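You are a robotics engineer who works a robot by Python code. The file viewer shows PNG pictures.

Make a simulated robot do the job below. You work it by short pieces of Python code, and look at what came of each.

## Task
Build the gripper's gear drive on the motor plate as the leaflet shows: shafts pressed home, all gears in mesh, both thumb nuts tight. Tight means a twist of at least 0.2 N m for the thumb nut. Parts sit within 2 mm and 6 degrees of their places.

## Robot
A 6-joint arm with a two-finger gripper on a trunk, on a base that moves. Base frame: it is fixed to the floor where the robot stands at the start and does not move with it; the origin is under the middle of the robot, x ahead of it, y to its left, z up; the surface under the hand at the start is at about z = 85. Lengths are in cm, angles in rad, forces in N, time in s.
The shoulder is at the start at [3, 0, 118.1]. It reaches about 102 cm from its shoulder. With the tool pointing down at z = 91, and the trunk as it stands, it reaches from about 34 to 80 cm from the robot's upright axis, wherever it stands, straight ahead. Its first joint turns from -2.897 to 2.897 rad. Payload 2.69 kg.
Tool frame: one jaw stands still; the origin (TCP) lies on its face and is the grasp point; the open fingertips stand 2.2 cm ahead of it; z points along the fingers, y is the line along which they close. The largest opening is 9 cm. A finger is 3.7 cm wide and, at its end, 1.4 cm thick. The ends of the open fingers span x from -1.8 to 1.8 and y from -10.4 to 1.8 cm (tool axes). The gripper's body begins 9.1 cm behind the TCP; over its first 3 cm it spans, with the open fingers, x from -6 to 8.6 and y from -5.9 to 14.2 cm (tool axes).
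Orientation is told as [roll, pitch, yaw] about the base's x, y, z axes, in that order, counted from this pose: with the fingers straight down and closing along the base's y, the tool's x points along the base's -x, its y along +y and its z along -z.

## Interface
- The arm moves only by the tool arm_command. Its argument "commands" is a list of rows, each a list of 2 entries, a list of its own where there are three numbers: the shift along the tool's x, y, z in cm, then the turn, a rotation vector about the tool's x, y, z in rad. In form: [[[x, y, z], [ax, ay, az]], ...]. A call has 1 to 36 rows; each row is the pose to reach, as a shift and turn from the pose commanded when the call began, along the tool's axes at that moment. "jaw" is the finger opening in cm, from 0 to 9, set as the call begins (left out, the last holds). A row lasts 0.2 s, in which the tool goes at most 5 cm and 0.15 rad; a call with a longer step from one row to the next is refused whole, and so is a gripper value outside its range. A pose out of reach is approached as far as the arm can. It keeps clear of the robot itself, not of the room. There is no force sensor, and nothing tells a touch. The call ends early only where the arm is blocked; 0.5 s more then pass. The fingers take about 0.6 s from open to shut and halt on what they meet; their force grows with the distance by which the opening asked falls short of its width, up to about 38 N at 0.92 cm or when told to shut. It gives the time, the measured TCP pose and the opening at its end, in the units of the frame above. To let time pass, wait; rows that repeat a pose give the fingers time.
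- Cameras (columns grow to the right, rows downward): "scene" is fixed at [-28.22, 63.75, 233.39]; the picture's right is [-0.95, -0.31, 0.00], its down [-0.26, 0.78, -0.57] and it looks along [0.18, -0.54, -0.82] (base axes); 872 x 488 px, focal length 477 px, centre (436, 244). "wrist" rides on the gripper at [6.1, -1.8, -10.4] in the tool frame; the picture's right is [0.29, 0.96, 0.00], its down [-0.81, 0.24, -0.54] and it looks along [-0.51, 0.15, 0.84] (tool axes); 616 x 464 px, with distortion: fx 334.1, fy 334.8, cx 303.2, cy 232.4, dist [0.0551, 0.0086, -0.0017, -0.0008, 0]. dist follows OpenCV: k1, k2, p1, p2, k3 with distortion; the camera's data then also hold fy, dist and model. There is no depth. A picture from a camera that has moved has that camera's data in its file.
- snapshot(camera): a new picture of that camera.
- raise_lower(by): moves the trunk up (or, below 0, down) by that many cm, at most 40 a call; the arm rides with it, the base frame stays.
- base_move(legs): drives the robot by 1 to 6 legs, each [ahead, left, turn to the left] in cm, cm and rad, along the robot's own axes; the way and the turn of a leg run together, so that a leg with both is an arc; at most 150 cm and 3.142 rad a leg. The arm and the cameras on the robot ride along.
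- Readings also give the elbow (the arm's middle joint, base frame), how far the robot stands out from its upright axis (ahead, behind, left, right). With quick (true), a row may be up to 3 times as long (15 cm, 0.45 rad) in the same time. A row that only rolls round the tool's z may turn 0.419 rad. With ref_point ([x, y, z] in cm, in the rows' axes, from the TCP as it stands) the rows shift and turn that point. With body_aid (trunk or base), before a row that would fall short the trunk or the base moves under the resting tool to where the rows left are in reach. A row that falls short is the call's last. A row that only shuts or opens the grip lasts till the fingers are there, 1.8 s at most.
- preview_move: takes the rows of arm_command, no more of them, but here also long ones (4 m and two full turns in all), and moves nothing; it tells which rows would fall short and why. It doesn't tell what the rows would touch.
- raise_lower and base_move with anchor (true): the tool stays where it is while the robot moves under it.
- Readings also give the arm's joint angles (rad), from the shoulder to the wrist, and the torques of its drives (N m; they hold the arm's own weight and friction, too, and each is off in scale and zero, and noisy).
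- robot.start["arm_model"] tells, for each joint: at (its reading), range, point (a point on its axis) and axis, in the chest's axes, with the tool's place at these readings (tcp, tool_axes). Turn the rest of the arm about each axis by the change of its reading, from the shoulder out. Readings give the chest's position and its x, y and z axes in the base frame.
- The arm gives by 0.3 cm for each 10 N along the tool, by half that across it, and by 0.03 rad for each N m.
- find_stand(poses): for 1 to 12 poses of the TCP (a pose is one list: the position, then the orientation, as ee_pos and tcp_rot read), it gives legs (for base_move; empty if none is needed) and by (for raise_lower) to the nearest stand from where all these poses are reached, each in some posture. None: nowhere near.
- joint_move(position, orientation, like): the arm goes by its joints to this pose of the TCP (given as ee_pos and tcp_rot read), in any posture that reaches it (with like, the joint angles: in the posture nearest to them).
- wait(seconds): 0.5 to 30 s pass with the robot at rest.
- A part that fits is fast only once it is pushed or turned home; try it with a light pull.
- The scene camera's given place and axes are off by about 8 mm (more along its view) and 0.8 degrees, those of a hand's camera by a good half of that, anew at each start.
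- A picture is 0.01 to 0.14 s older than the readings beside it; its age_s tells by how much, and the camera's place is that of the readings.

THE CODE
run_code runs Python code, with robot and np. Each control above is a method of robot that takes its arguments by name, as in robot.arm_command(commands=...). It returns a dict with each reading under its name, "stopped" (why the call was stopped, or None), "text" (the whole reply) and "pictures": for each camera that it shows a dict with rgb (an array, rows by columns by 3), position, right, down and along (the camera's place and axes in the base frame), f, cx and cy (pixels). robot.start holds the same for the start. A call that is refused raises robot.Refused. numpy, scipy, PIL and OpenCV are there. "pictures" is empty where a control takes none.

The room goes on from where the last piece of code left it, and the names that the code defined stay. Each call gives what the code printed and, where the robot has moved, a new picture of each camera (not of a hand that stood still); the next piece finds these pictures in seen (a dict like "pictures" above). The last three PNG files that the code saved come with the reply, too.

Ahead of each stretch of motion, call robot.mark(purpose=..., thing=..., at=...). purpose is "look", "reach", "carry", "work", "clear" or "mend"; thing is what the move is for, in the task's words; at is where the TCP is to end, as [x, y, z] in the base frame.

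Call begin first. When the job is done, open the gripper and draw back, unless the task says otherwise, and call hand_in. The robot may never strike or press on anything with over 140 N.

Request:
begin()

```text
The code runs in /workdir/runs/start0.
time_s: 0.0
ee_pos: [43.59, 0.18, 119.13]
tcp_rot: [-0.002, 0.002, -0.001]
gripper_width: 9.0
joint angles: [-0.005, 0.054, 0.0, 2.044, 0.0, 1.042, 0.005]
joint torques: [-1.15, -12.53, 0.02, -8.29, -0.03, 0.02, 0.01]
elbow: [9.13, -0.28, 158.6]
trunk travel left (down, up): [-25.0, 29.0]
robot x, y, heading: [0.39, -0.28, -0.001]
stands out: [51.1, 27.0, 27.0, 27.0]
chest position: [0.29, 0.03, 118.06]
chest axes: [[1.0, 0.0, -0.002], [0.0, 1.0, 0.0], [0.002, 0.0, 1.0]]
at 0 s; pictures: scene, wrist
```

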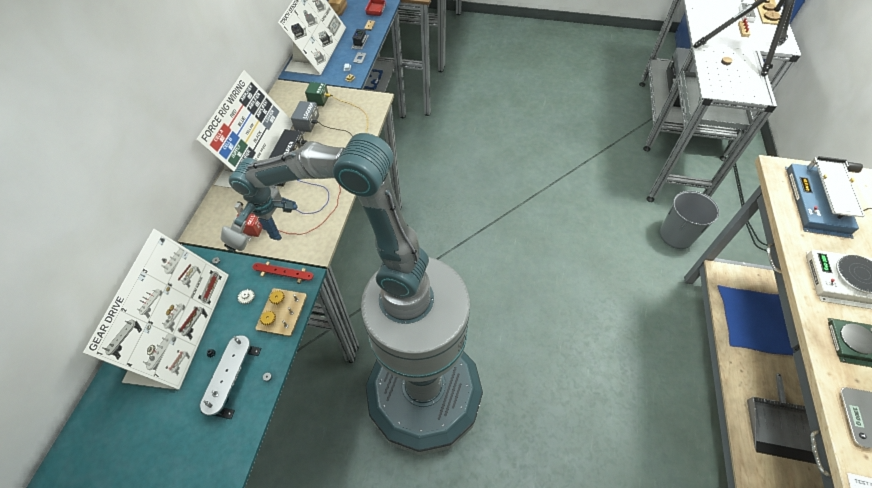

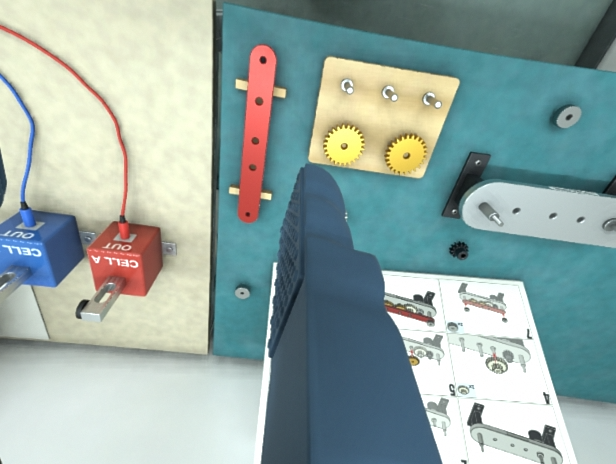

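```python
import numpy as np, cv2, os
from PIL import Image
print(os.getcwd())
S=robot.start
for k,v in S.items():
    if k not in('pictures','text'): print(k,v)
for c,p in S['pictures'].items():
    print(c,{k:v for k,v in p.items() if k!='rgb'})
def crop(p,box,s,name):
    im=Image.fromarray(p['rgb']).crop(box)
    im=im.resize((int(im.width*s),int(im.height*s)),Image.LANCZOS); im.save(name)
crop(S['pictures']['scene'],(70,220,340,430),5,'a.png')
crop(S['pictures']['wrist'],(200,20,616,300),3.3,'b.png')
crop(S['pictures']['wrist'],(360,260,616,464),5,'c.png')
```

```text
/workdir/runs/start0
stopped None
time_s 0.0
ee_pos [43.59, 0.18, 119.13]
tcp_rot [-0.002, 0.002, -0.001]
gripper_width 9.0
joint angles [-0.005, 0.054, 0.0, 2.044, 0.0, 1.042, 0.005]
joint torques [-1.15, -12.53, 0.02, -8.29, -0.03, 0.02, 0.01]
elbow [9.13, -0.28, 158.6]
trunk travel left (down, up) [-25.0, 29.0]
robot x, y, heading [0.39, -0.28, -0.001]
stands out [51.1, 27.0, 27.0, 27.0]
chest position [0.29, 0.03, 118.06]
chest axes [[1.0, 0.0, -0.002], [0.0, 1.0, 0.0], [0.002, 0.0, 1.0]]
arm_model {'at': [-0.00524, 0.05358, 0.0, 2.0443, -0.00017, 1.04266, 0.00541], 'range': [[-2.86234, 2.86234], [-1.46608, 2.05949], [0.0, 0.0], [0.03491, 2.56563], [-2.86234, 2.86234], [-2.00713, 2.00713], [-3.00197, 3.00197]], 'point': [[2.8, 0.0, -17.24], [2.77, 0.0, 0.07], [3.4, 0.0, 12.22], [8.81, 0.03, 40.37], [21.16, 0.1, 37.79], [43.18, 0.21, 25.02], [43.2, 0.21, 18.03]], 'axis': [[0.002, 0.0, -1.0], [-0.0052, 1.0, 0.0], [0.0, 0.0, 0.0], [-0.0052, 1.0, 0.0], [0.8652, 0.0045, -0.5014], [-0.0053, 1.0, -0.0002], [0.0029, -0.0002, -1.0]], 'slides': [False, False, False, False, False, False, False], 'tcp': [43.25, 0.21, 1.23], 'tool_axes': [[-1.0, 0.0001, -0.0029], [0.0001, 1.0, -0.0002], [0.0029, -0.0002, -1.0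]]}
scene {'position': array([-28.22,  63.75, 233.39]), 'right': array([-0.9504, -0.3109,  0.    ]), 'down': array([-0.255 ,  0.7796, -0.572 ]), 'along': array([ 0.1779, -0.5437, -0.8202]), 'f': 476.9, 'cx': 436.0, 'cy': 244.0, 'age_s': 0.027}
wrist {'position': array([ 37.69,  -1.65, 129.44]), 'right': array([-0.2875,  0.9577, -0.    ]), 'down': array([0.8083, 0.2426, 0.5363]), 'along': array([ 0.5137,  0.1543, -0.844 ]), 'f': 334.1, 'cx': 303.2, 'cy': 232.4, 'fy': 334.8, 'dist': array([ 0.0551,  0.0086, -0.0017, -0.0008,  0.    ]), 'model': 'radial', 'age_s': 0.024}
at 0 s; pictures: a.png, b.png, c.png
```

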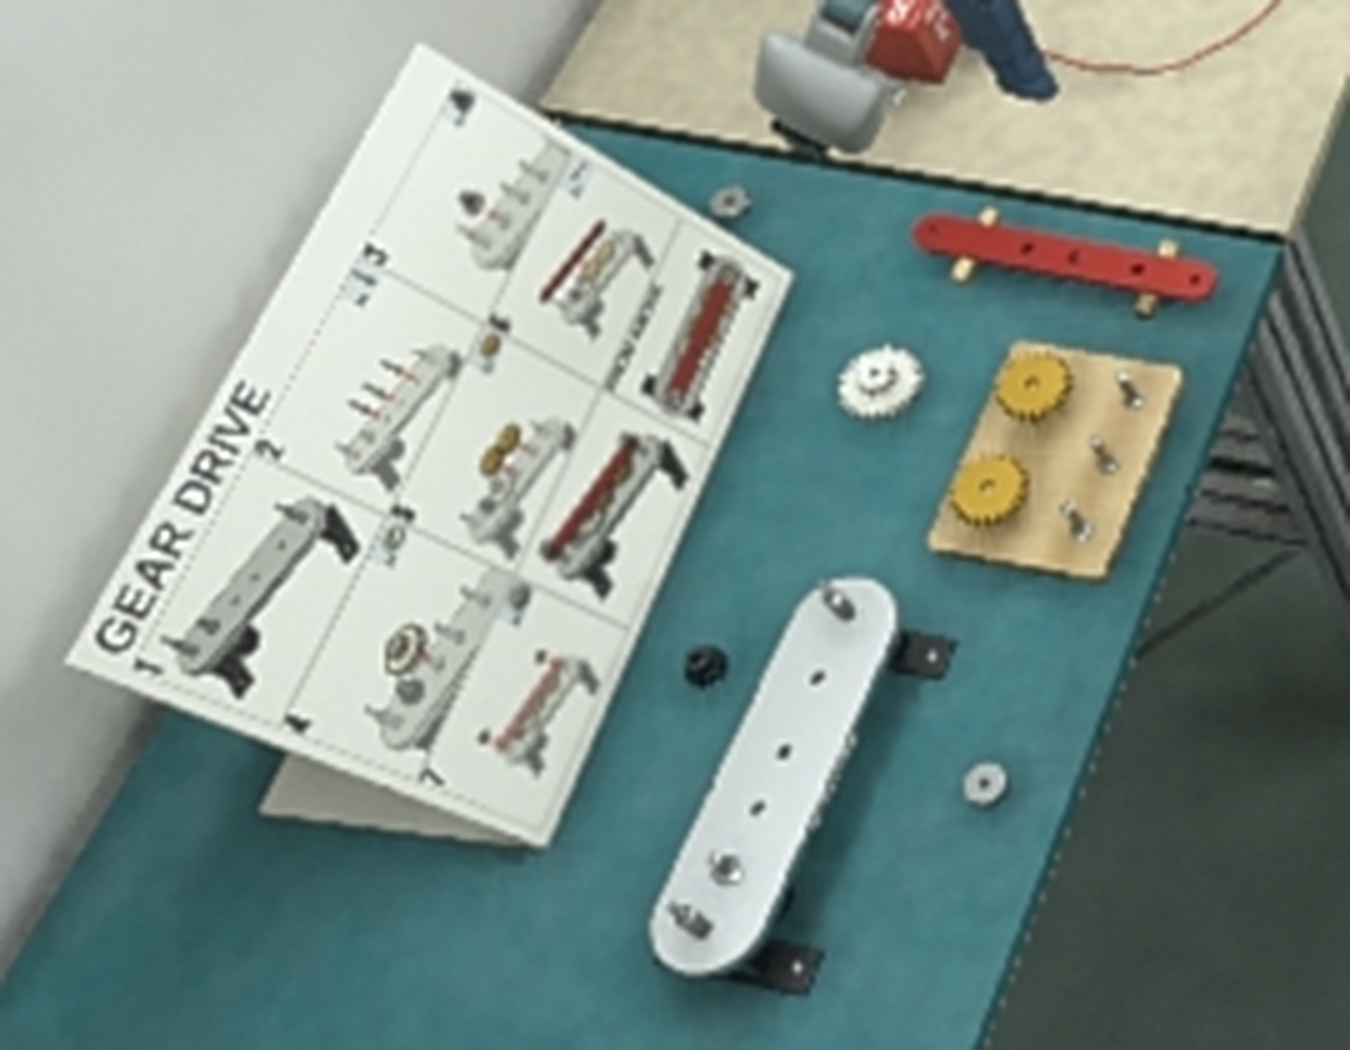

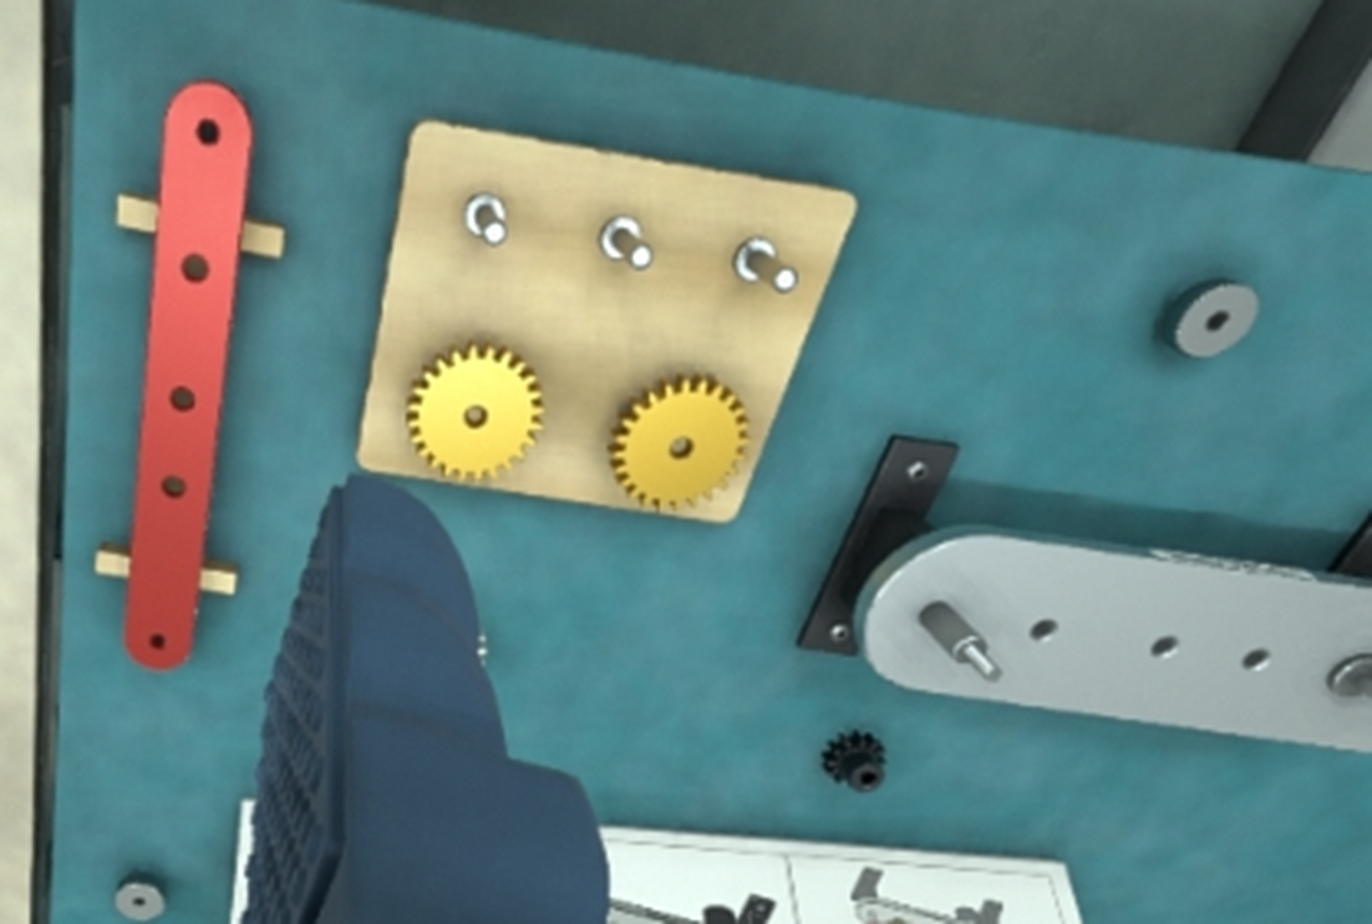

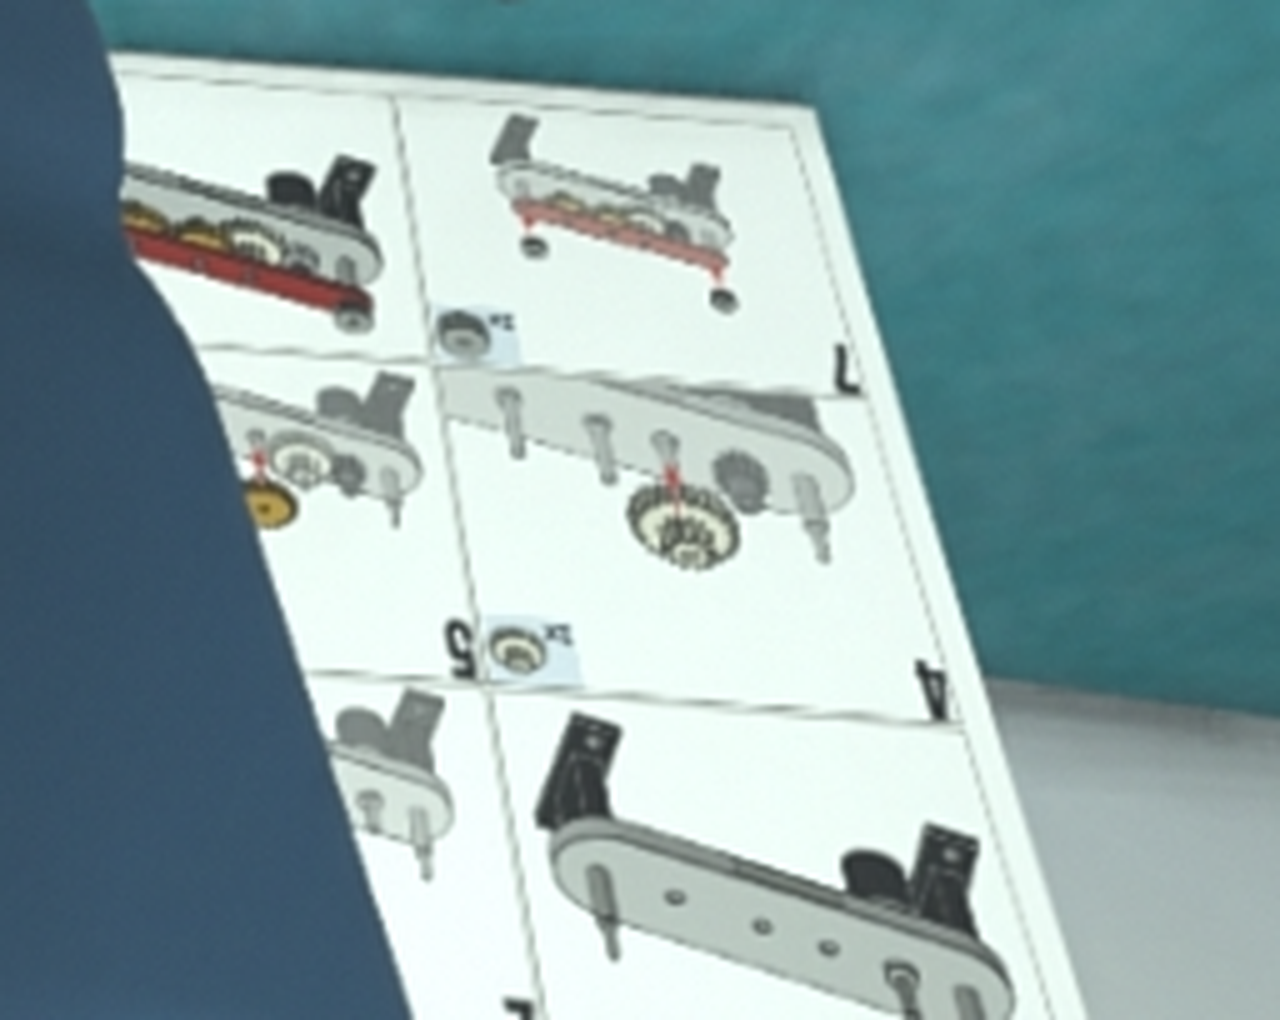

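```python
from scipy.spatial.transform import Rotation as Rot
def Kmat(p): return np.array([[p['f'],0,p['cx']],[0,p.get('fy',p['f']),p['cy']],[0,0,1.]])
def Rcam(p):
    R=np.array([p['right'],p['down'],p['along']],float).T
    u,s,vt=np.linalg.svd(R); return u@vt
def dist(p): return np.array(p.get('dist',np.zeros(5)),float)
def ray(p,uv):
    n=cv2.undistortPoints(np.array([[uv]],float),Kmat(p),dist(p))[0,0]
    d=Rcam(p)@np.array([n[0],n[1],1.]); return d/np.linalg.norm(d)
def onz(p,uv,z):
    d=ray(p,uv); o=np.array(p['position'],float); return o+d*(z-o[2])/d[2]
def proj(p,X):
    X=np.atleast_2d(np.array(X,float)); Xc=(X-np.array(p['position']))@Rcam(p)
    x=Xc[:,0]/Xc[:,2]; y=Xc[:,1]/Xc[:,2]; k=dist(p); r2=x*x+y*y
    rad=1+k[0]*r2+k[1]*r2**2+k[4]*r2**3
    xd=x*rad+2*k[2]*x*y+k[3]*(r2+2*x*x); yd=y*rad+k[2]*(r2+2*y*y)+2*k[3]*x*y
    K=Kmat(p); return np.c_[K[0,0]*xd+K[0,2],K[1,1]*yd+K[1,2]]
def tri(obs):
    A=np.zeros((3,3));b=np.zeros(3)
    for p,uv in obs:
        d=ray(p,uv);M=np.eye(3)-np.outer(d,d);A+=M;b+=M@np.array(p['position'])
    X=np.linalg.solve(A,b); return X,[np.round(proj(p,X)[0]-uv,1) for p,uv in obs]
def topview(p,x0,x1,y0,y1,z,s,name=None,grid=None):
    # up = +x, left = +y
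    xs=np.arange(x1,x0,-1/s); ys=np.arange(y1,y0,-1/s)
    XX,YY=np.meshgrid(xs,ys,indexing='ij')
    uv=proj(p,np.c_[XX.ravel(),YY.ravel(),np.full(XX.size,z)]).reshape(XX.shape+(2,)).astype(np.float32)
    im=cv2.remap(p['rgb'],uv[...,0],uv[...,1],cv2.INTER_CUBIC)
    im=np.ascontiguousarray(im)
    if grid:
        for x in np.arange(np.ceil(x0/grid)*grid,x1,grid):
            r=int(round((x1-x)*s)); cv2.line(im,(0,r),(12,r),(255,0,255),1); cv2.putText(im,'%g'%x,(14,r+4),0,0.45,(255,0,255),1)
            for y in np.arange(np.ceil(y0/grid)*grid,y1,grid):
                c=int(round((y1-y)*s)); cv2.circle(im,(c,r),1,(255,0,255),-1)
        for y in np.arange(np.ceil(y0/grid)*grid,y1,grid):
            c=int(round((y1-y)*s)); cv2.line(im,(c,0),(c,12),(255,0,255),1); cv2.putText(im,'%g'%y,(c-8,26),0,0.45,(255,0,255),1)
    if name: Image.fromarray(im).save(name)
    return im
W0=S['pictures']['wrist']; C0=S['pictures']['scene']
def a(u,v): return (70+u/5-0.5,220+v/5-0.5)
def b(u,v): return (200+u/3.3-0.5,20+v/3.3-0.5)
pts={'g1':(a(1031,382),b(476,415)),'g2':(a(988,486),b(681,447)),'nut1':(a(984,783),b(1217,321)),'nut2':(a(730,200),b(139,900)),
'h1':(a(818,677),b(1043,630)),'h2':(a(783,751),b(1165,646)),'h3':(a(758,807),b(1255,659)),'br0':(a(1195,279),b(208,131)),'br4':(a(933,230),b(157,641)),'br1':(a(1137,269),b(196,267)),'br2':(a(1073,257),b(182,398)),'br3':(a(1027,248),b(174,486)),'screw':(a(933,656),b(916,469)),'boardc':(a(1105,578),b(858,193)),'pin':(a(703,660),b(866,775))}
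for k,(s,w) in pts.items():
    X,e=tri([(C0,s),(W0,w)]);print(k,np.round(X,2),e)
topview(W0,25,75,-15,60,85,16,'a.png',5);topview(C0,25,75,-15,60,85,16,'b.png',5)
# leaflet
src=np.float32([a(420,43),a(795,272),a(547,848),a(65,662)])
H=cv2.getPerspectiveTransform(src,np.float32([[1400,0],[1400,1000],[0,1000],[0,0]]))
Image.fromarray(cv2.warpPerspective(C0['rgb'],H,(1400,1000),flags=cv2.INTER_CUBIC)).save('c.png')
```

```text
g1 [48.11  6.44 90.49] [array([-0.9, -0.1]), array([-0.2, -2.5])]
g2 [47.2  14.11 90.09] [array([-0.9, -0.1]), array([ 0. , -2.6])]
nut1 [38.59 31.41 87.23] [array([-0.9, -0. ]), array([ 0.3, -2.5])]
nut2 [76.29 -0.55 89.09] [array([0.4, 0.5]), array([-0.8,  1.2])]
h1 [49.59 29.62 91.94] [array([-0.6, -0.2]), array([ 0.2, -1.6])]
h2 [49.04 34.41 91.84] [array([-0.5, -0.1]), array([ 0.2, -1.1])]
h3 [48.61 37.91 91.8 ] [array([-0.5, -0.1]), array([ 0.2, -1.2])]
br0 [42.33 -5.06 88.49] [array([-1.5,  0.5]), array([-2.4, -5.3])]
br4 [60.83 -2.54 90.09] [array([-0.3, -0.2]), array([ 0.2, -0.9])]
br1 [46.4  -4.44 88.93] [array([-1.3,  0.2]), array([-1.5, -4.2])]
br2 [50.87 -3.83 89.4 ] [array([-1., -0.]), array([-0.6, -2.9])]
br3 [54.08 -3.35 89.81] [array([-0.9, -0.1]), array([-0.2, -2.4])]
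screw [46.31 24.81 86.63] [array([-1. , -0.1]), array([ 0.2, -2.5])]
boardc [38.05 16.81 87.36] [array([-1.4,  0.1]), array([-0.2, -4.3])]
pin [59.46 29.94 88.06] [array([-0.8, -0.3]), array([ 0.4, -1.7])]
at 0 s; pictures: a.png, b.png, c.png
```

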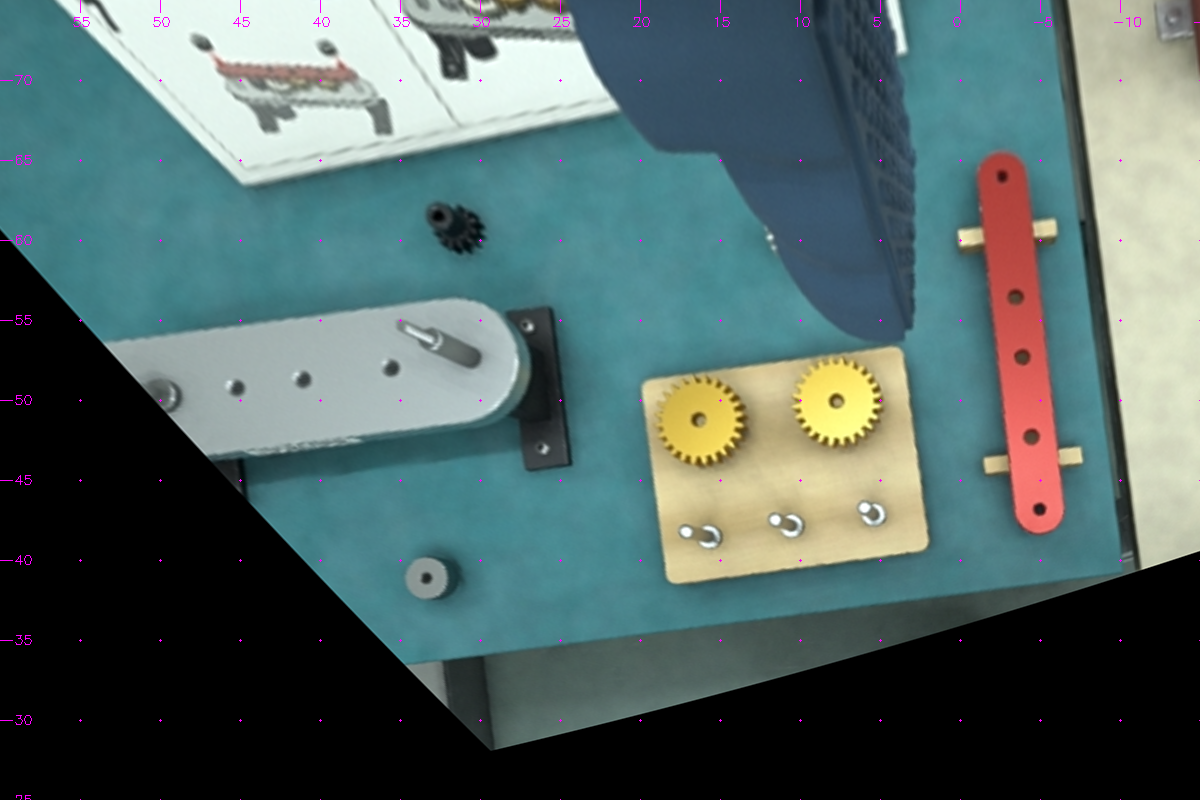

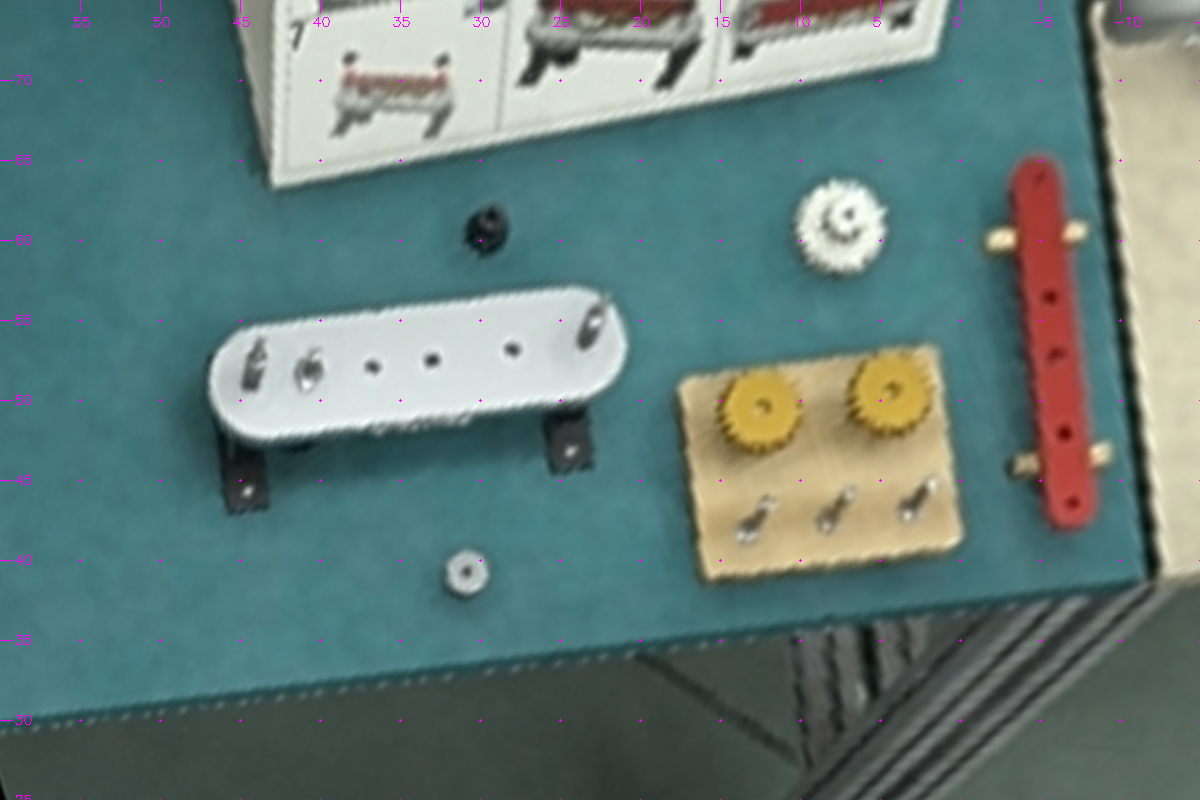

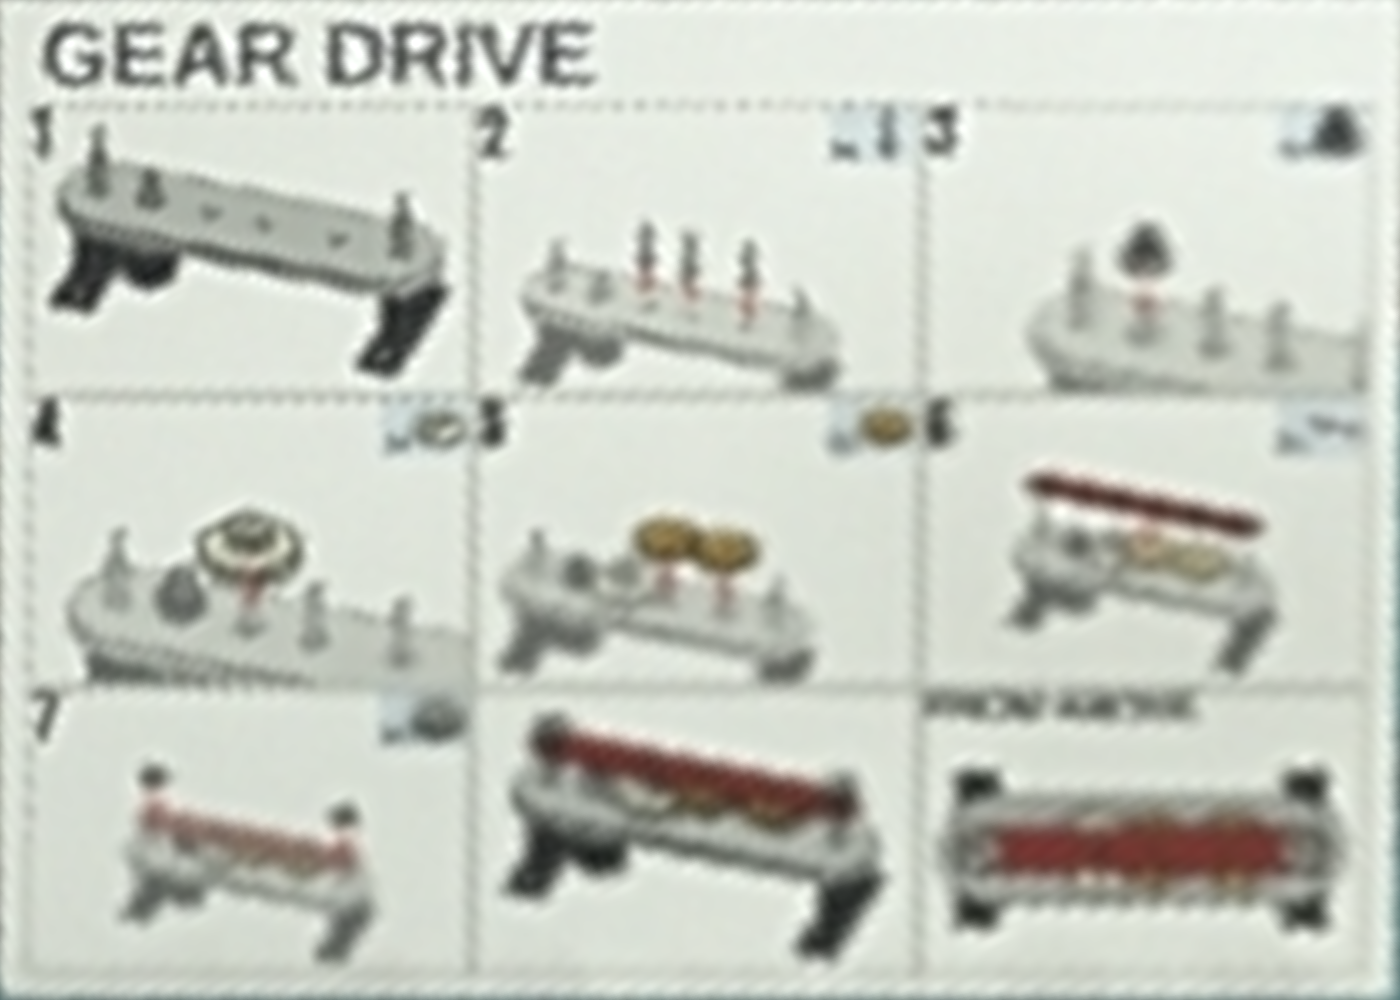

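```python
r=robot.snapshot(camera='wrist'); print(r['text']); print({k:v for k,v in r.items() if k not in('pictures','text')})
p=r['pictures']['wrist']; print({k:v for k,v in p.items() if k!='rgb'})
print(np.abs(p['rgb'].astype(float)-W0['rgb']).mean())
crop(C0,(200,130,340,270),7,'a.png')
crop(W0,(300,50,470,190),8,'b.png')
crop(W0,(430,140,616,280),7,'c.png')
print([m for m in dir(robot) if not m.startswith('_')])
for uv in [a(795,272),a(547,848)]: print(onz(C0,uv,85.5))
```

```text
taken
{'stopped': None, 'taken': ''}
{'position': array([ 37.69,  -1.65, 129.44]), 'right': array([-0.2875,  0.9577, -0.    ]), 'down': array([0.8083, 0.2426, 0.5363]), 'along': array([ 0.5137,  0.1543, -0.844 ]), 'f': 334.1, 'cx': 303.2, 'cy': 232.4, 'fy': 334.8, 'dist': array([ 0.0551,  0.0086, -0.0017, -0.0008,  0.    ]), 'model': 'radial', 'age_s': 0.024}
7.691654071503209
['Refused', 'start']
[71.18522636  1.64161916 85.5       ]
[62.91108227 43.09379048 85.5       ]
at 0 s; pictures: a.png, b.png, c.png
```

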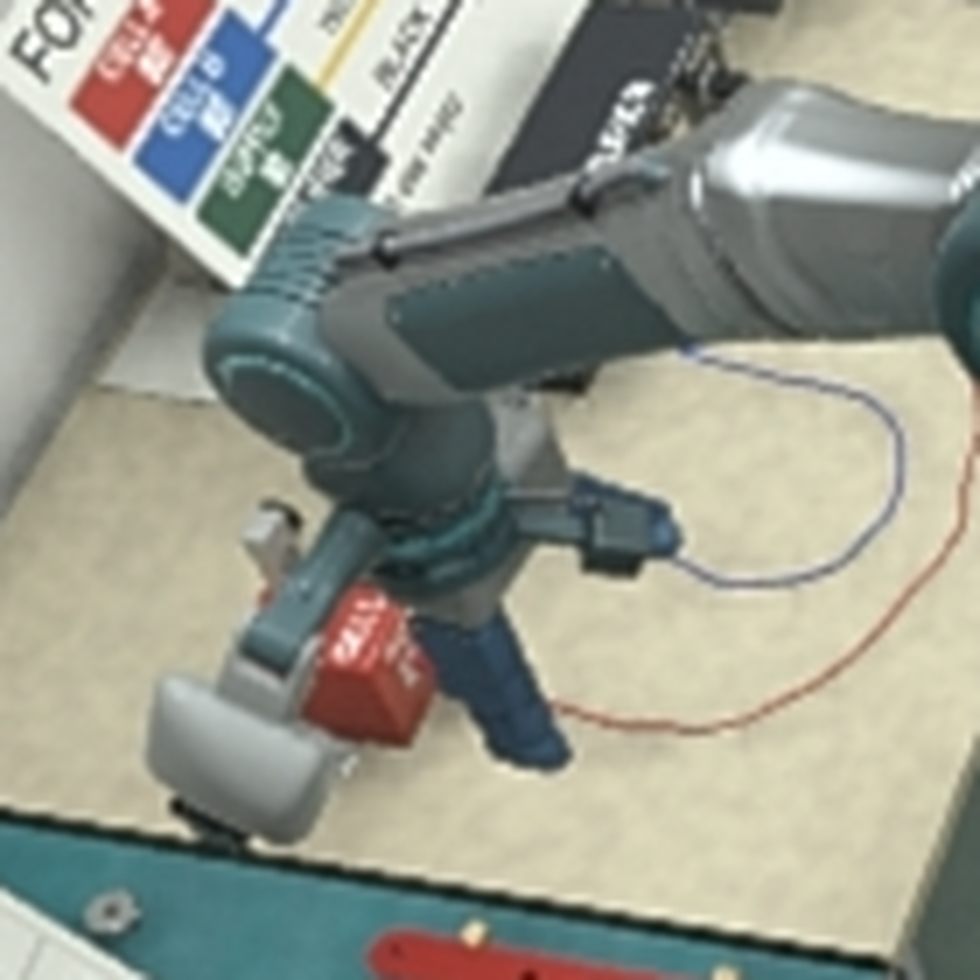

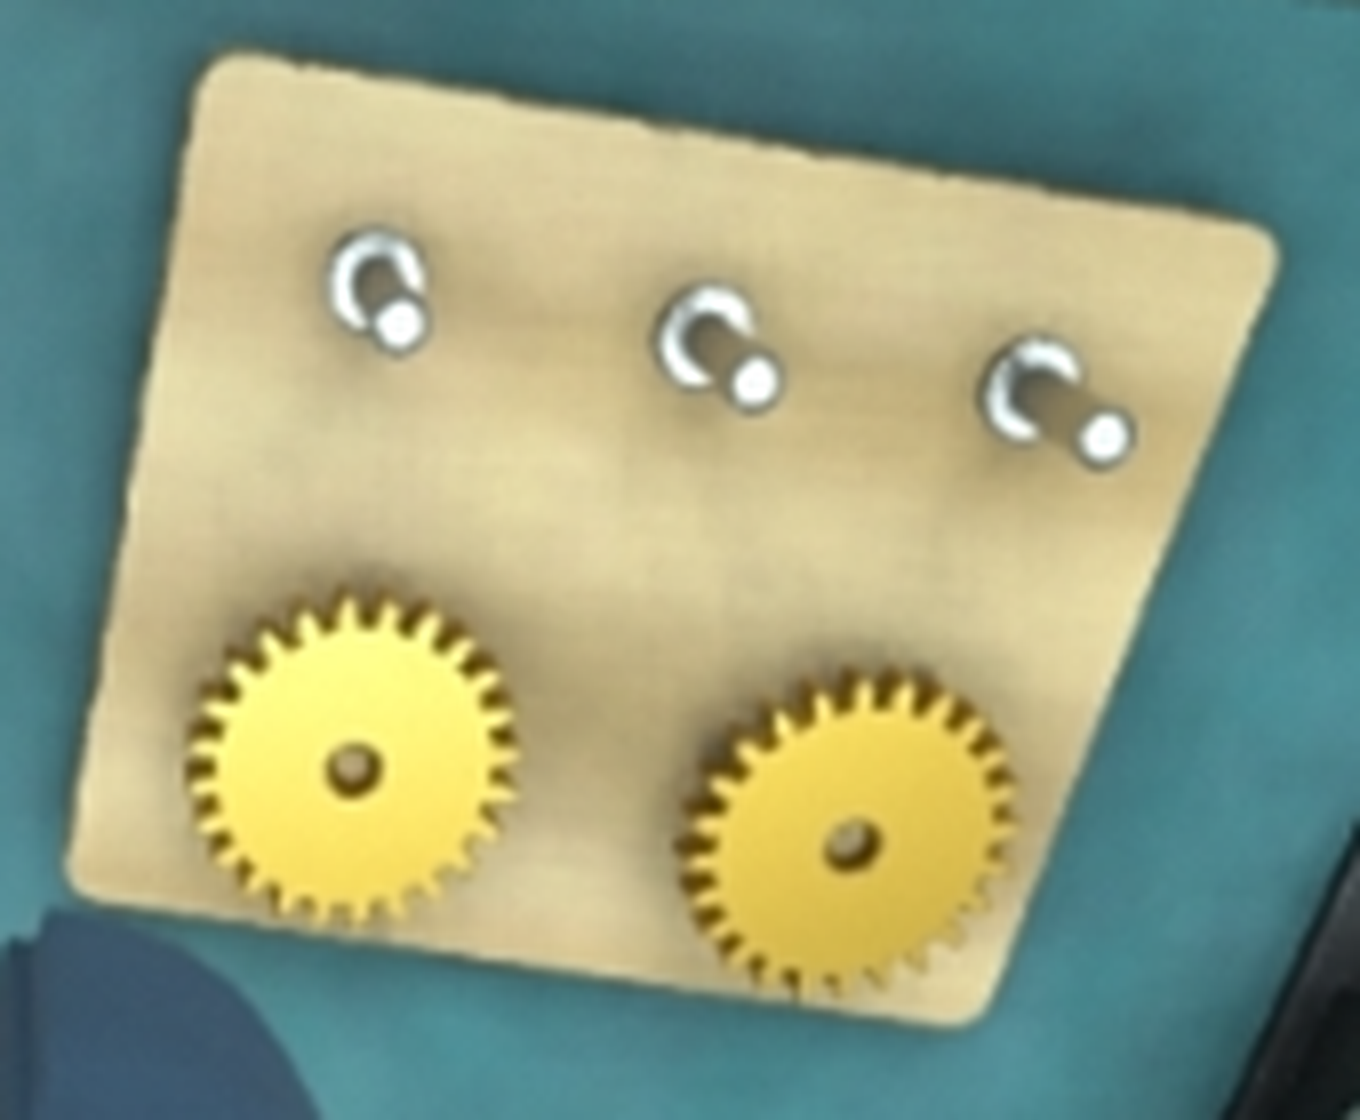

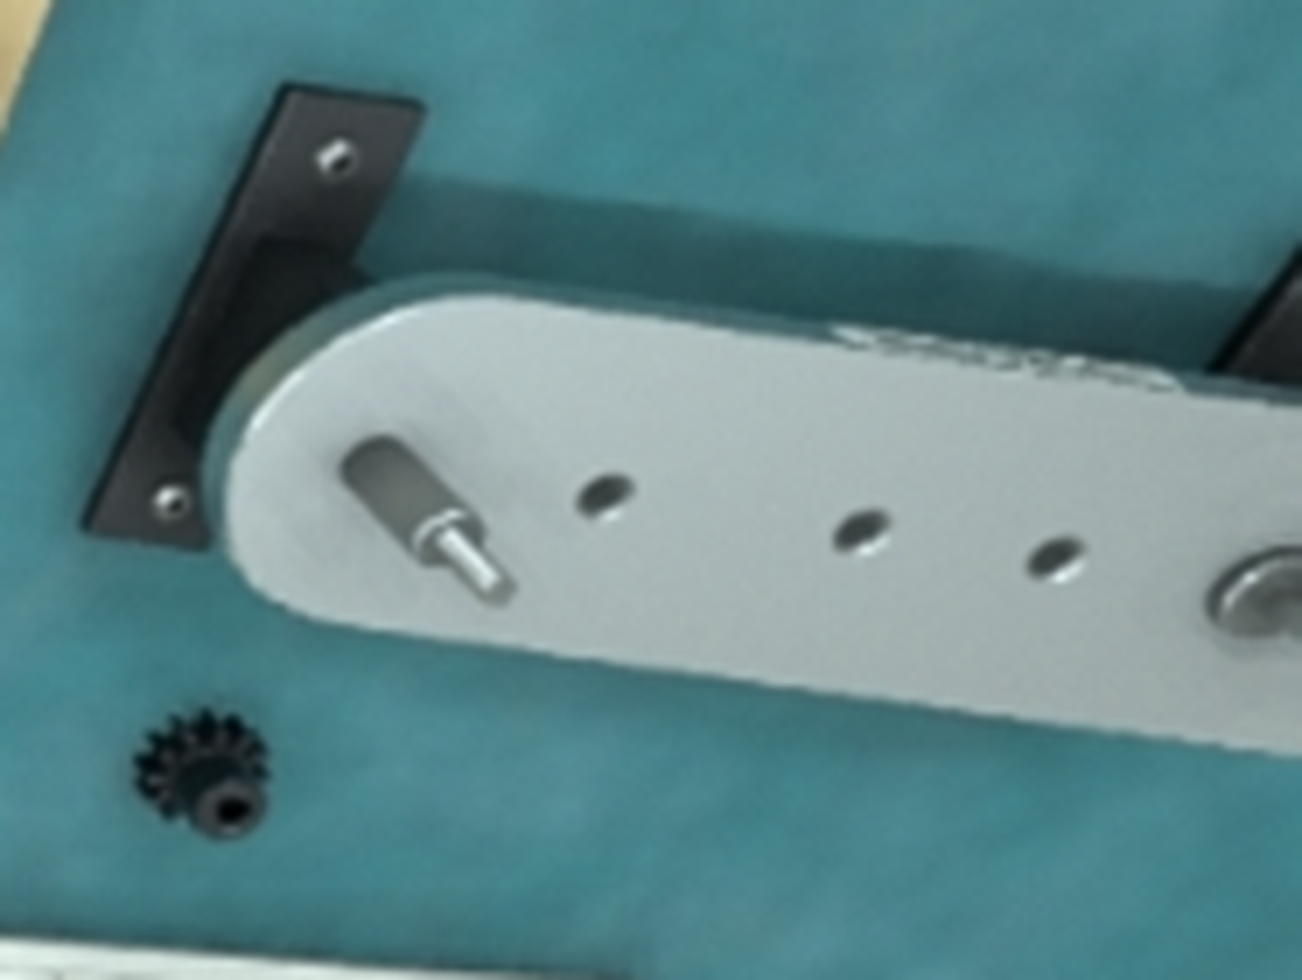

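```python
R0=np.diag([-1.,1,-1])
def Rof(rpy): return Rot.from_euler('xyz',rpy).as_matrix()@R0
def rpyof(R): return Rot.from_matrix(R@R0).as_euler('xyz')
def Ry_(deg): return Rof([0,0,np.radians(deg)])
cmd={'p':np.array(S['ee_pos'],float),'R':Rof([0,0,0])}
LOG=[]; V={}
def avgsnap(cam='wrist',n=4):
    ps=[robot.snapshot(camera=cam)['pictures'][cam] for i in range(n)]
    p=dict(ps[-1]); p['img']=np.mean([q['rgb'].astype(np.float32) for q in ps],0); p['rgb']=np.clip(p['img']+.5,0,255).astype(np.uint8); return p
def report(r):
    e=np.array(r['ee_pos'])-cmd['p']; er=Rot.from_matrix(Rof(r['tcp_rot'])@cmd['R'].T).as_rotvec()
    print('t',r['time_s'],'ee',r['ee_pos'],'rot',r['tcp_rot'],'w',r['gripper_width'],'| cmd',np.round(cmd['p'],2),'err',np.round(e,2),np.round(er,4),'stopped',r['stopped'])
    print('   q',r['joint angles'],'tau',r['joint torques'],'chest',r['chest position'])
def send(poses,jaw=None,quiet=False,**kw):
    global last
    rows=[[list(map(float,cmd['R'].T@(p-cmd['p']))),list(map(float,Rot.from_matrix(cmd['R'].T@R).as_rotvec()))] for p,R in poses]
    if jaw is not None: kw['jaw']=float(jaw)
    r=robot.arm_command(commands=rows,**kw)
    cmd['p']=np.array(poses[-1][0],float); cmd['R']=poses[-1][1]
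    LOG.append((cmd['p'].copy(),cmd['R'].copy(),{k:v for k,v in r.items() if k!='pictures'})); last=r
    if not quiet: report(r)
    if r['stopped']: print('STOPPED',r['text'])
    return r
def plan(wps,v=3.5,w=0.12,blend=True,nmin=1):
    # wps: list of (p,R or None); rounded corners, eased ends
    P=[cmd['p']];Rs=[cmd['R']]
    for p,R in wps: P.append(np.array(p,float)); Rs.append(Rs[-1] if R is None else R)
    L=[max(np.linalg.norm(P[i+1]-P[i])/v,np.linalg.norm(Rot.from_matrix(Rs[i].T@Rs[i+1]).as_rotvec())/w,1e-6) for i in range(len(P)-1)]
    T=np.r_[0,np.cumsum(L)]; tot=T[-1]
    def at(t):
        t=min(max(t,0),tot); i=min(np.searchsorted(T,t,side='right')-1,len(L)-1); f=(t-T[i])/L[i]
        return P[i]+(P[i+1]-P[i])*f, Rs[i]@Rot.from_rotvec(Rot.from_matrix(Rs[i].T@Rs[i+1]).as_rotvec()*f).as_matrix()
    n=max(nmin,int(np.ceil(tot+(1.6 if tot>2 else 0))))
    vel=np.ones(n)
    if n>=4: vel[0]=vel[-1]=0.4; vel[1]=vel[-2]=0.8
    ts=np.cumsum(vel)/vel.sum()*tot
    out=[at(t) for t in ts]
    if blend and len(P)>2 and n>3:
        ps=[P[0]]+[o[0] for o in out]
        for i in range(1,n): 
            if any(abs(ts[i-1]-tk)<1.0 for tk in T[1:-1]): out[i-1]=(0.6*ps[i]+0.2*(ps[i-1]+ps[i+1]),out[i-1][1])
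    return out
def go(wps,jaw=None,v=3.5,w=0.12,nmin=1,**kw): return send(plan(wps,v,w,nmin=nmin),jaw,**kw)
def look(name,n=4):
    p=avgsnap('wrist',n); p['ee']=np.array(last['ee_pos']); p['rot']=np.array(last['tcp_rot']); p['cmd']=(cmd['p'].copy(),cmd['R'].copy()); p['q']=last['joint angles']; p['w']=last['gripper_width']; V[name]=p
    Rt=Rof(p['rot']); print(name,'cam in tool',np.round(Rt.T@(p['position']-p['ee']),2)); return p
last=S; look('v0')
robot.mark(purpose='reach',thing='first shaft',at=[41.0,5.2,91.5])
go([([42.3,3.0,111],Ry_(50))])
look('v1')
```

```text
v0 cam in tool [  5.92  -1.86 -10.29]
t 3.0 ee [42.29, 3.08, 111.13] rot [0.0, 0.005, 0.87] w 9.0 | cmd [ 42.3   3.  111. ] err [-0.01  0.08  0.13] [-0.0038  0.0032 -0.0027] stopped None
   q [-0.079, 0.133, 0.0, 2.192, -0.007, 0.819, -0.787] tau [-0.94, -13.68, 0.18, -7.11, -0.04, 0.04, 0.01] chest [0.29, 0.04, 118.06]
v1 cam in tool [  6.18  -1.99 -10.44]
at 3 s; pictures: scene, wrist
```

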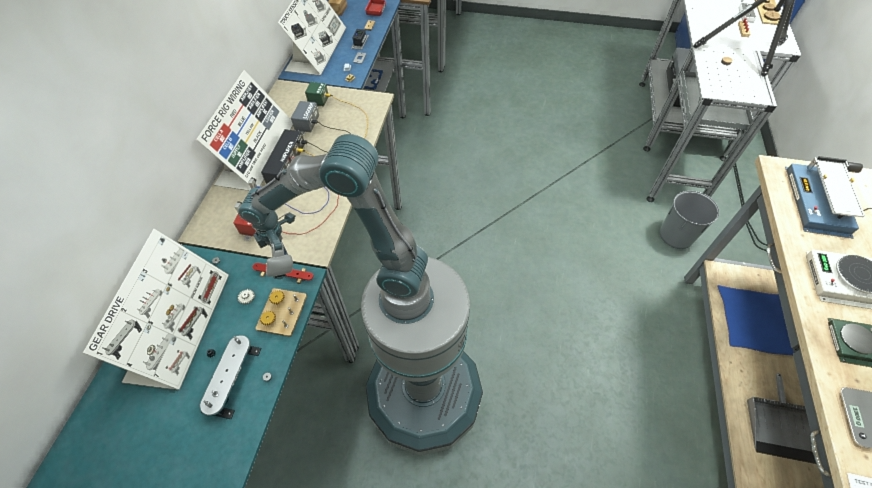

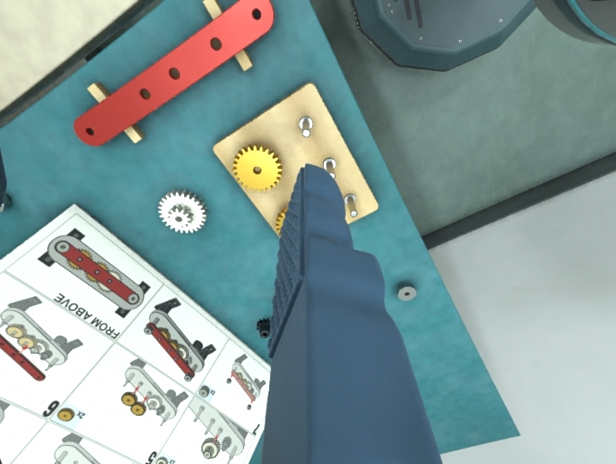

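```python
p=V['v1']
im=Image.fromarray(p['rgb']).crop((0,190,290,464)).resize((1305,1233),Image.LANCZOS).rotate(-140,Image.BICUBIC,expand=False); im.save('a.png')
crop(p,(140,70,400,250),5,'b.png')
print({k:v for k,v in p.items() if k not in('rgb','img')})
```

```text
{'position': array([ 39.86,  -2.89, 121.6 ]), 'right': array([-0.9172,  0.3983,  0.001 ]), 'down': array([0.3378, 0.7765, 0.5319]), 'along': array([ 0.2112,  0.4883, -0.8467]), 'f': 334.1, 'cx': 303.2, 'cy': 232.4, 'fy': 334.8, 'dist': array([ 0.0551,  0.0086, -0.0017, -0.0008,  0.    ]), 'model': 'radial', 'age_s': 0.027, 'ee': array([ 42.29,   3.08, 111.13]), 'rot': array([0.   , 0.005, 0.87 ]), 'cmd': (array([ 42.3,   3. , 111. ]), array([[-0.64278761, -0.76604444,  0.        ],
       [-0.76604444,  0.64278761,  0.        ],
       [ 0.        ,  0.        , -1.        ]])), 'q': [-0.079, 0.133, 0.0, 2.192, -0.007, 0.819, -0.787], 'w': 9.0}
at 3 s; pictures: a.png, b.png
```

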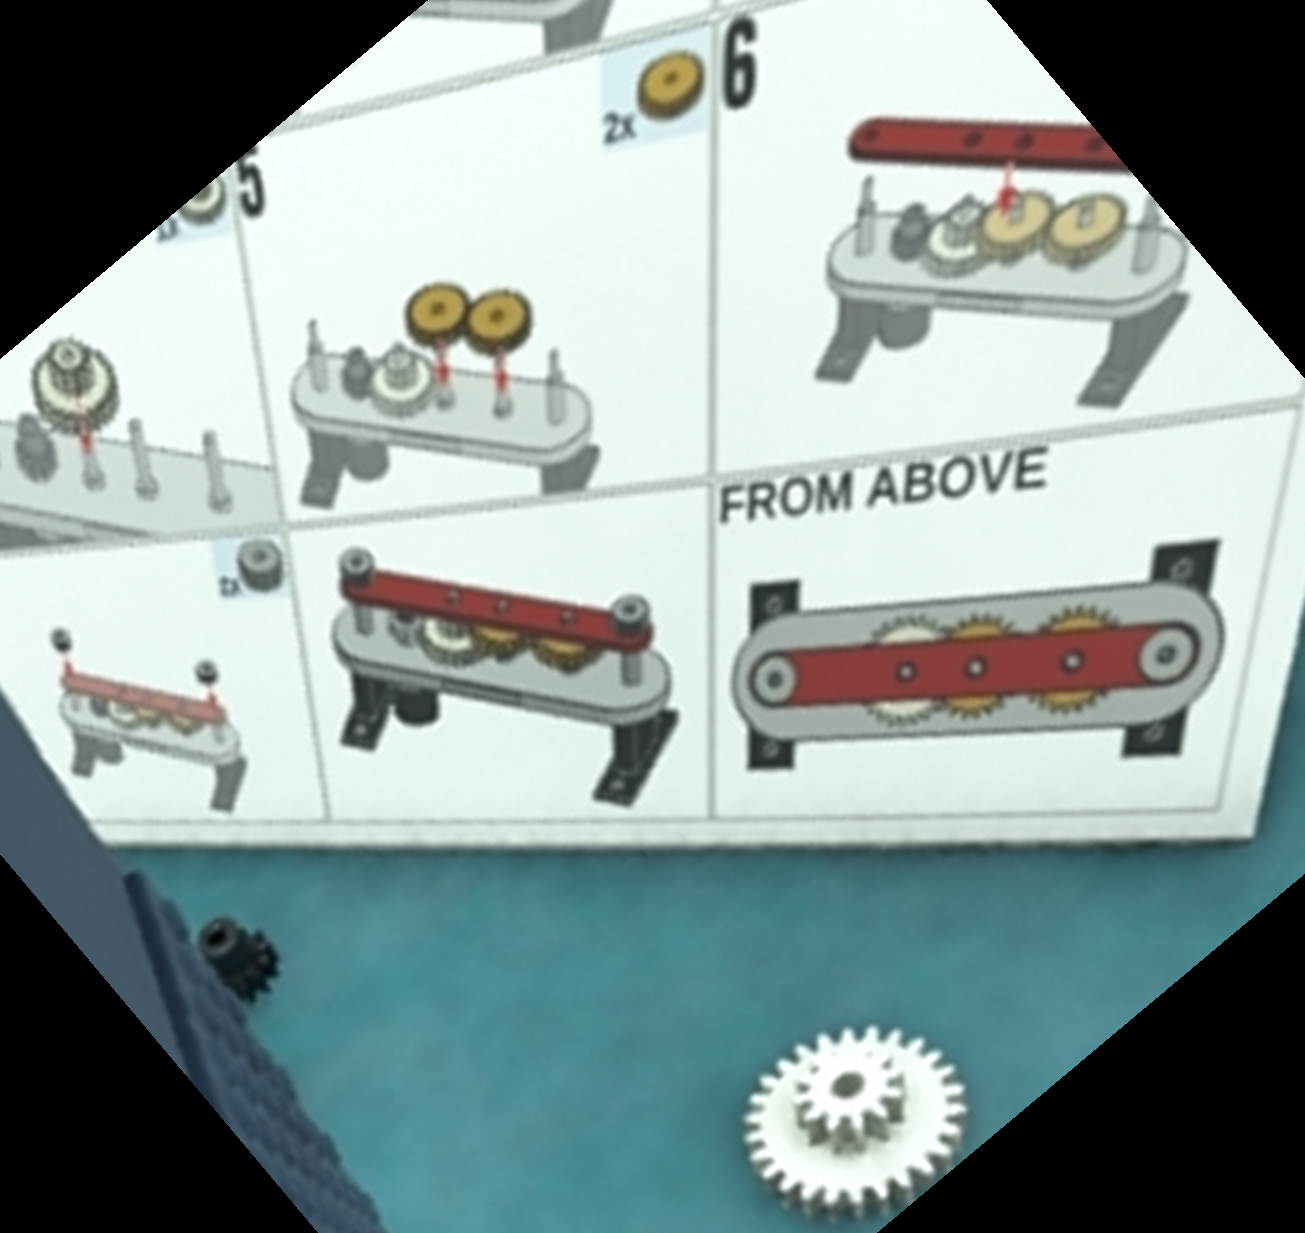

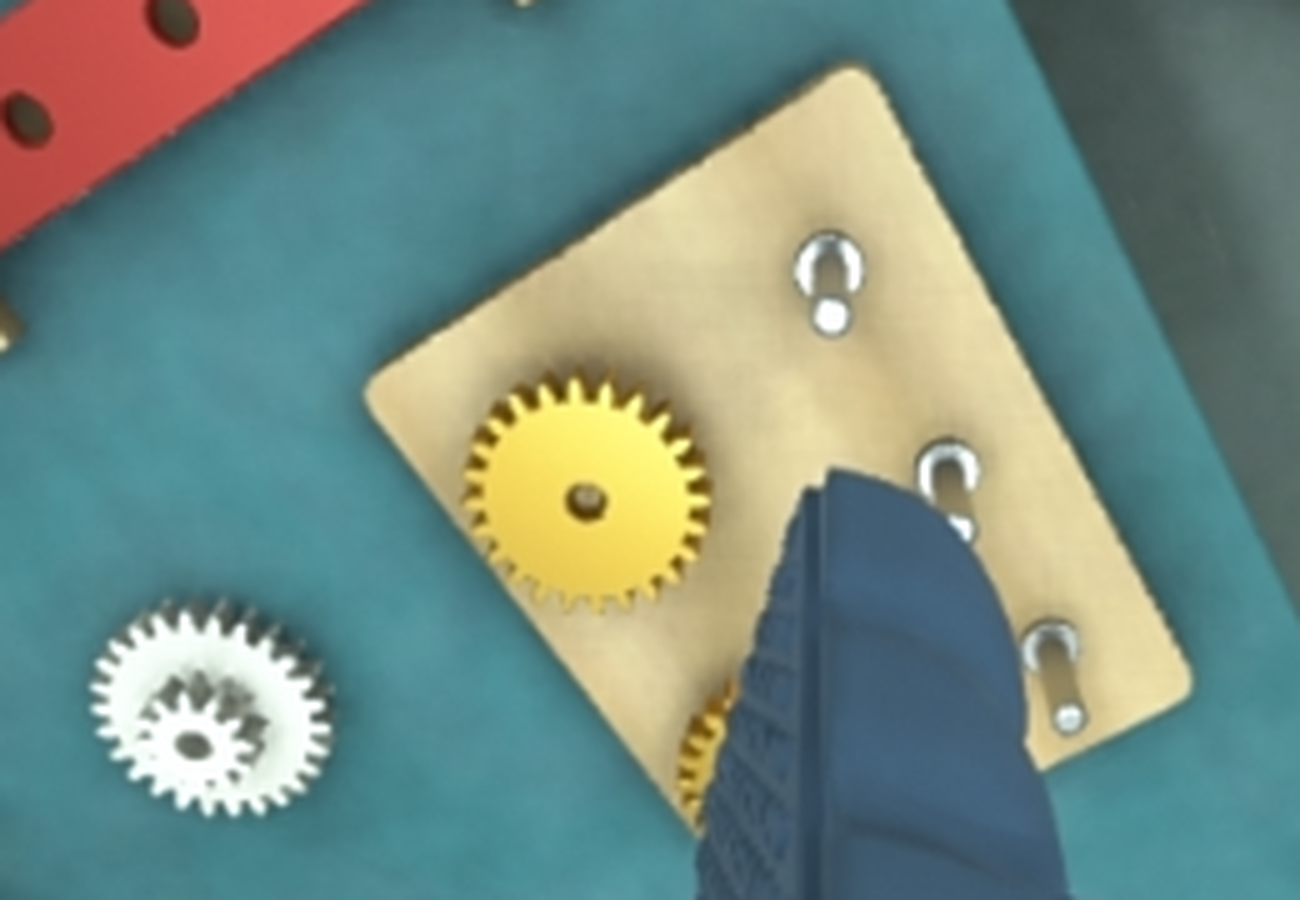

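```python
go([([41.3,4.8,101],Ry_(97))],jaw=4.0)
look('v2')
```

```text
t 5.0 ee [41.22, 4.84, 101.15] rot [0.001, 0.004, 1.696] w 3.95 | cmd [ 41.3   4.8 101. ] err [-0.08  0.04  0.15] [-0.0041  0.0005  0.003 ] stopped None
   q [-0.129, 0.311, 0.0, 2.309, -0.009, 0.518, -1.559] tau [-1.24, -16.34, 0.17, -5.14, -0.07, 0.01, 0.02] chest [0.37, 0.03, 118.18]
v2 cam in tool [  6.12  -1.83 -10.28]
at 5 s; pictures: scene, wrist
```

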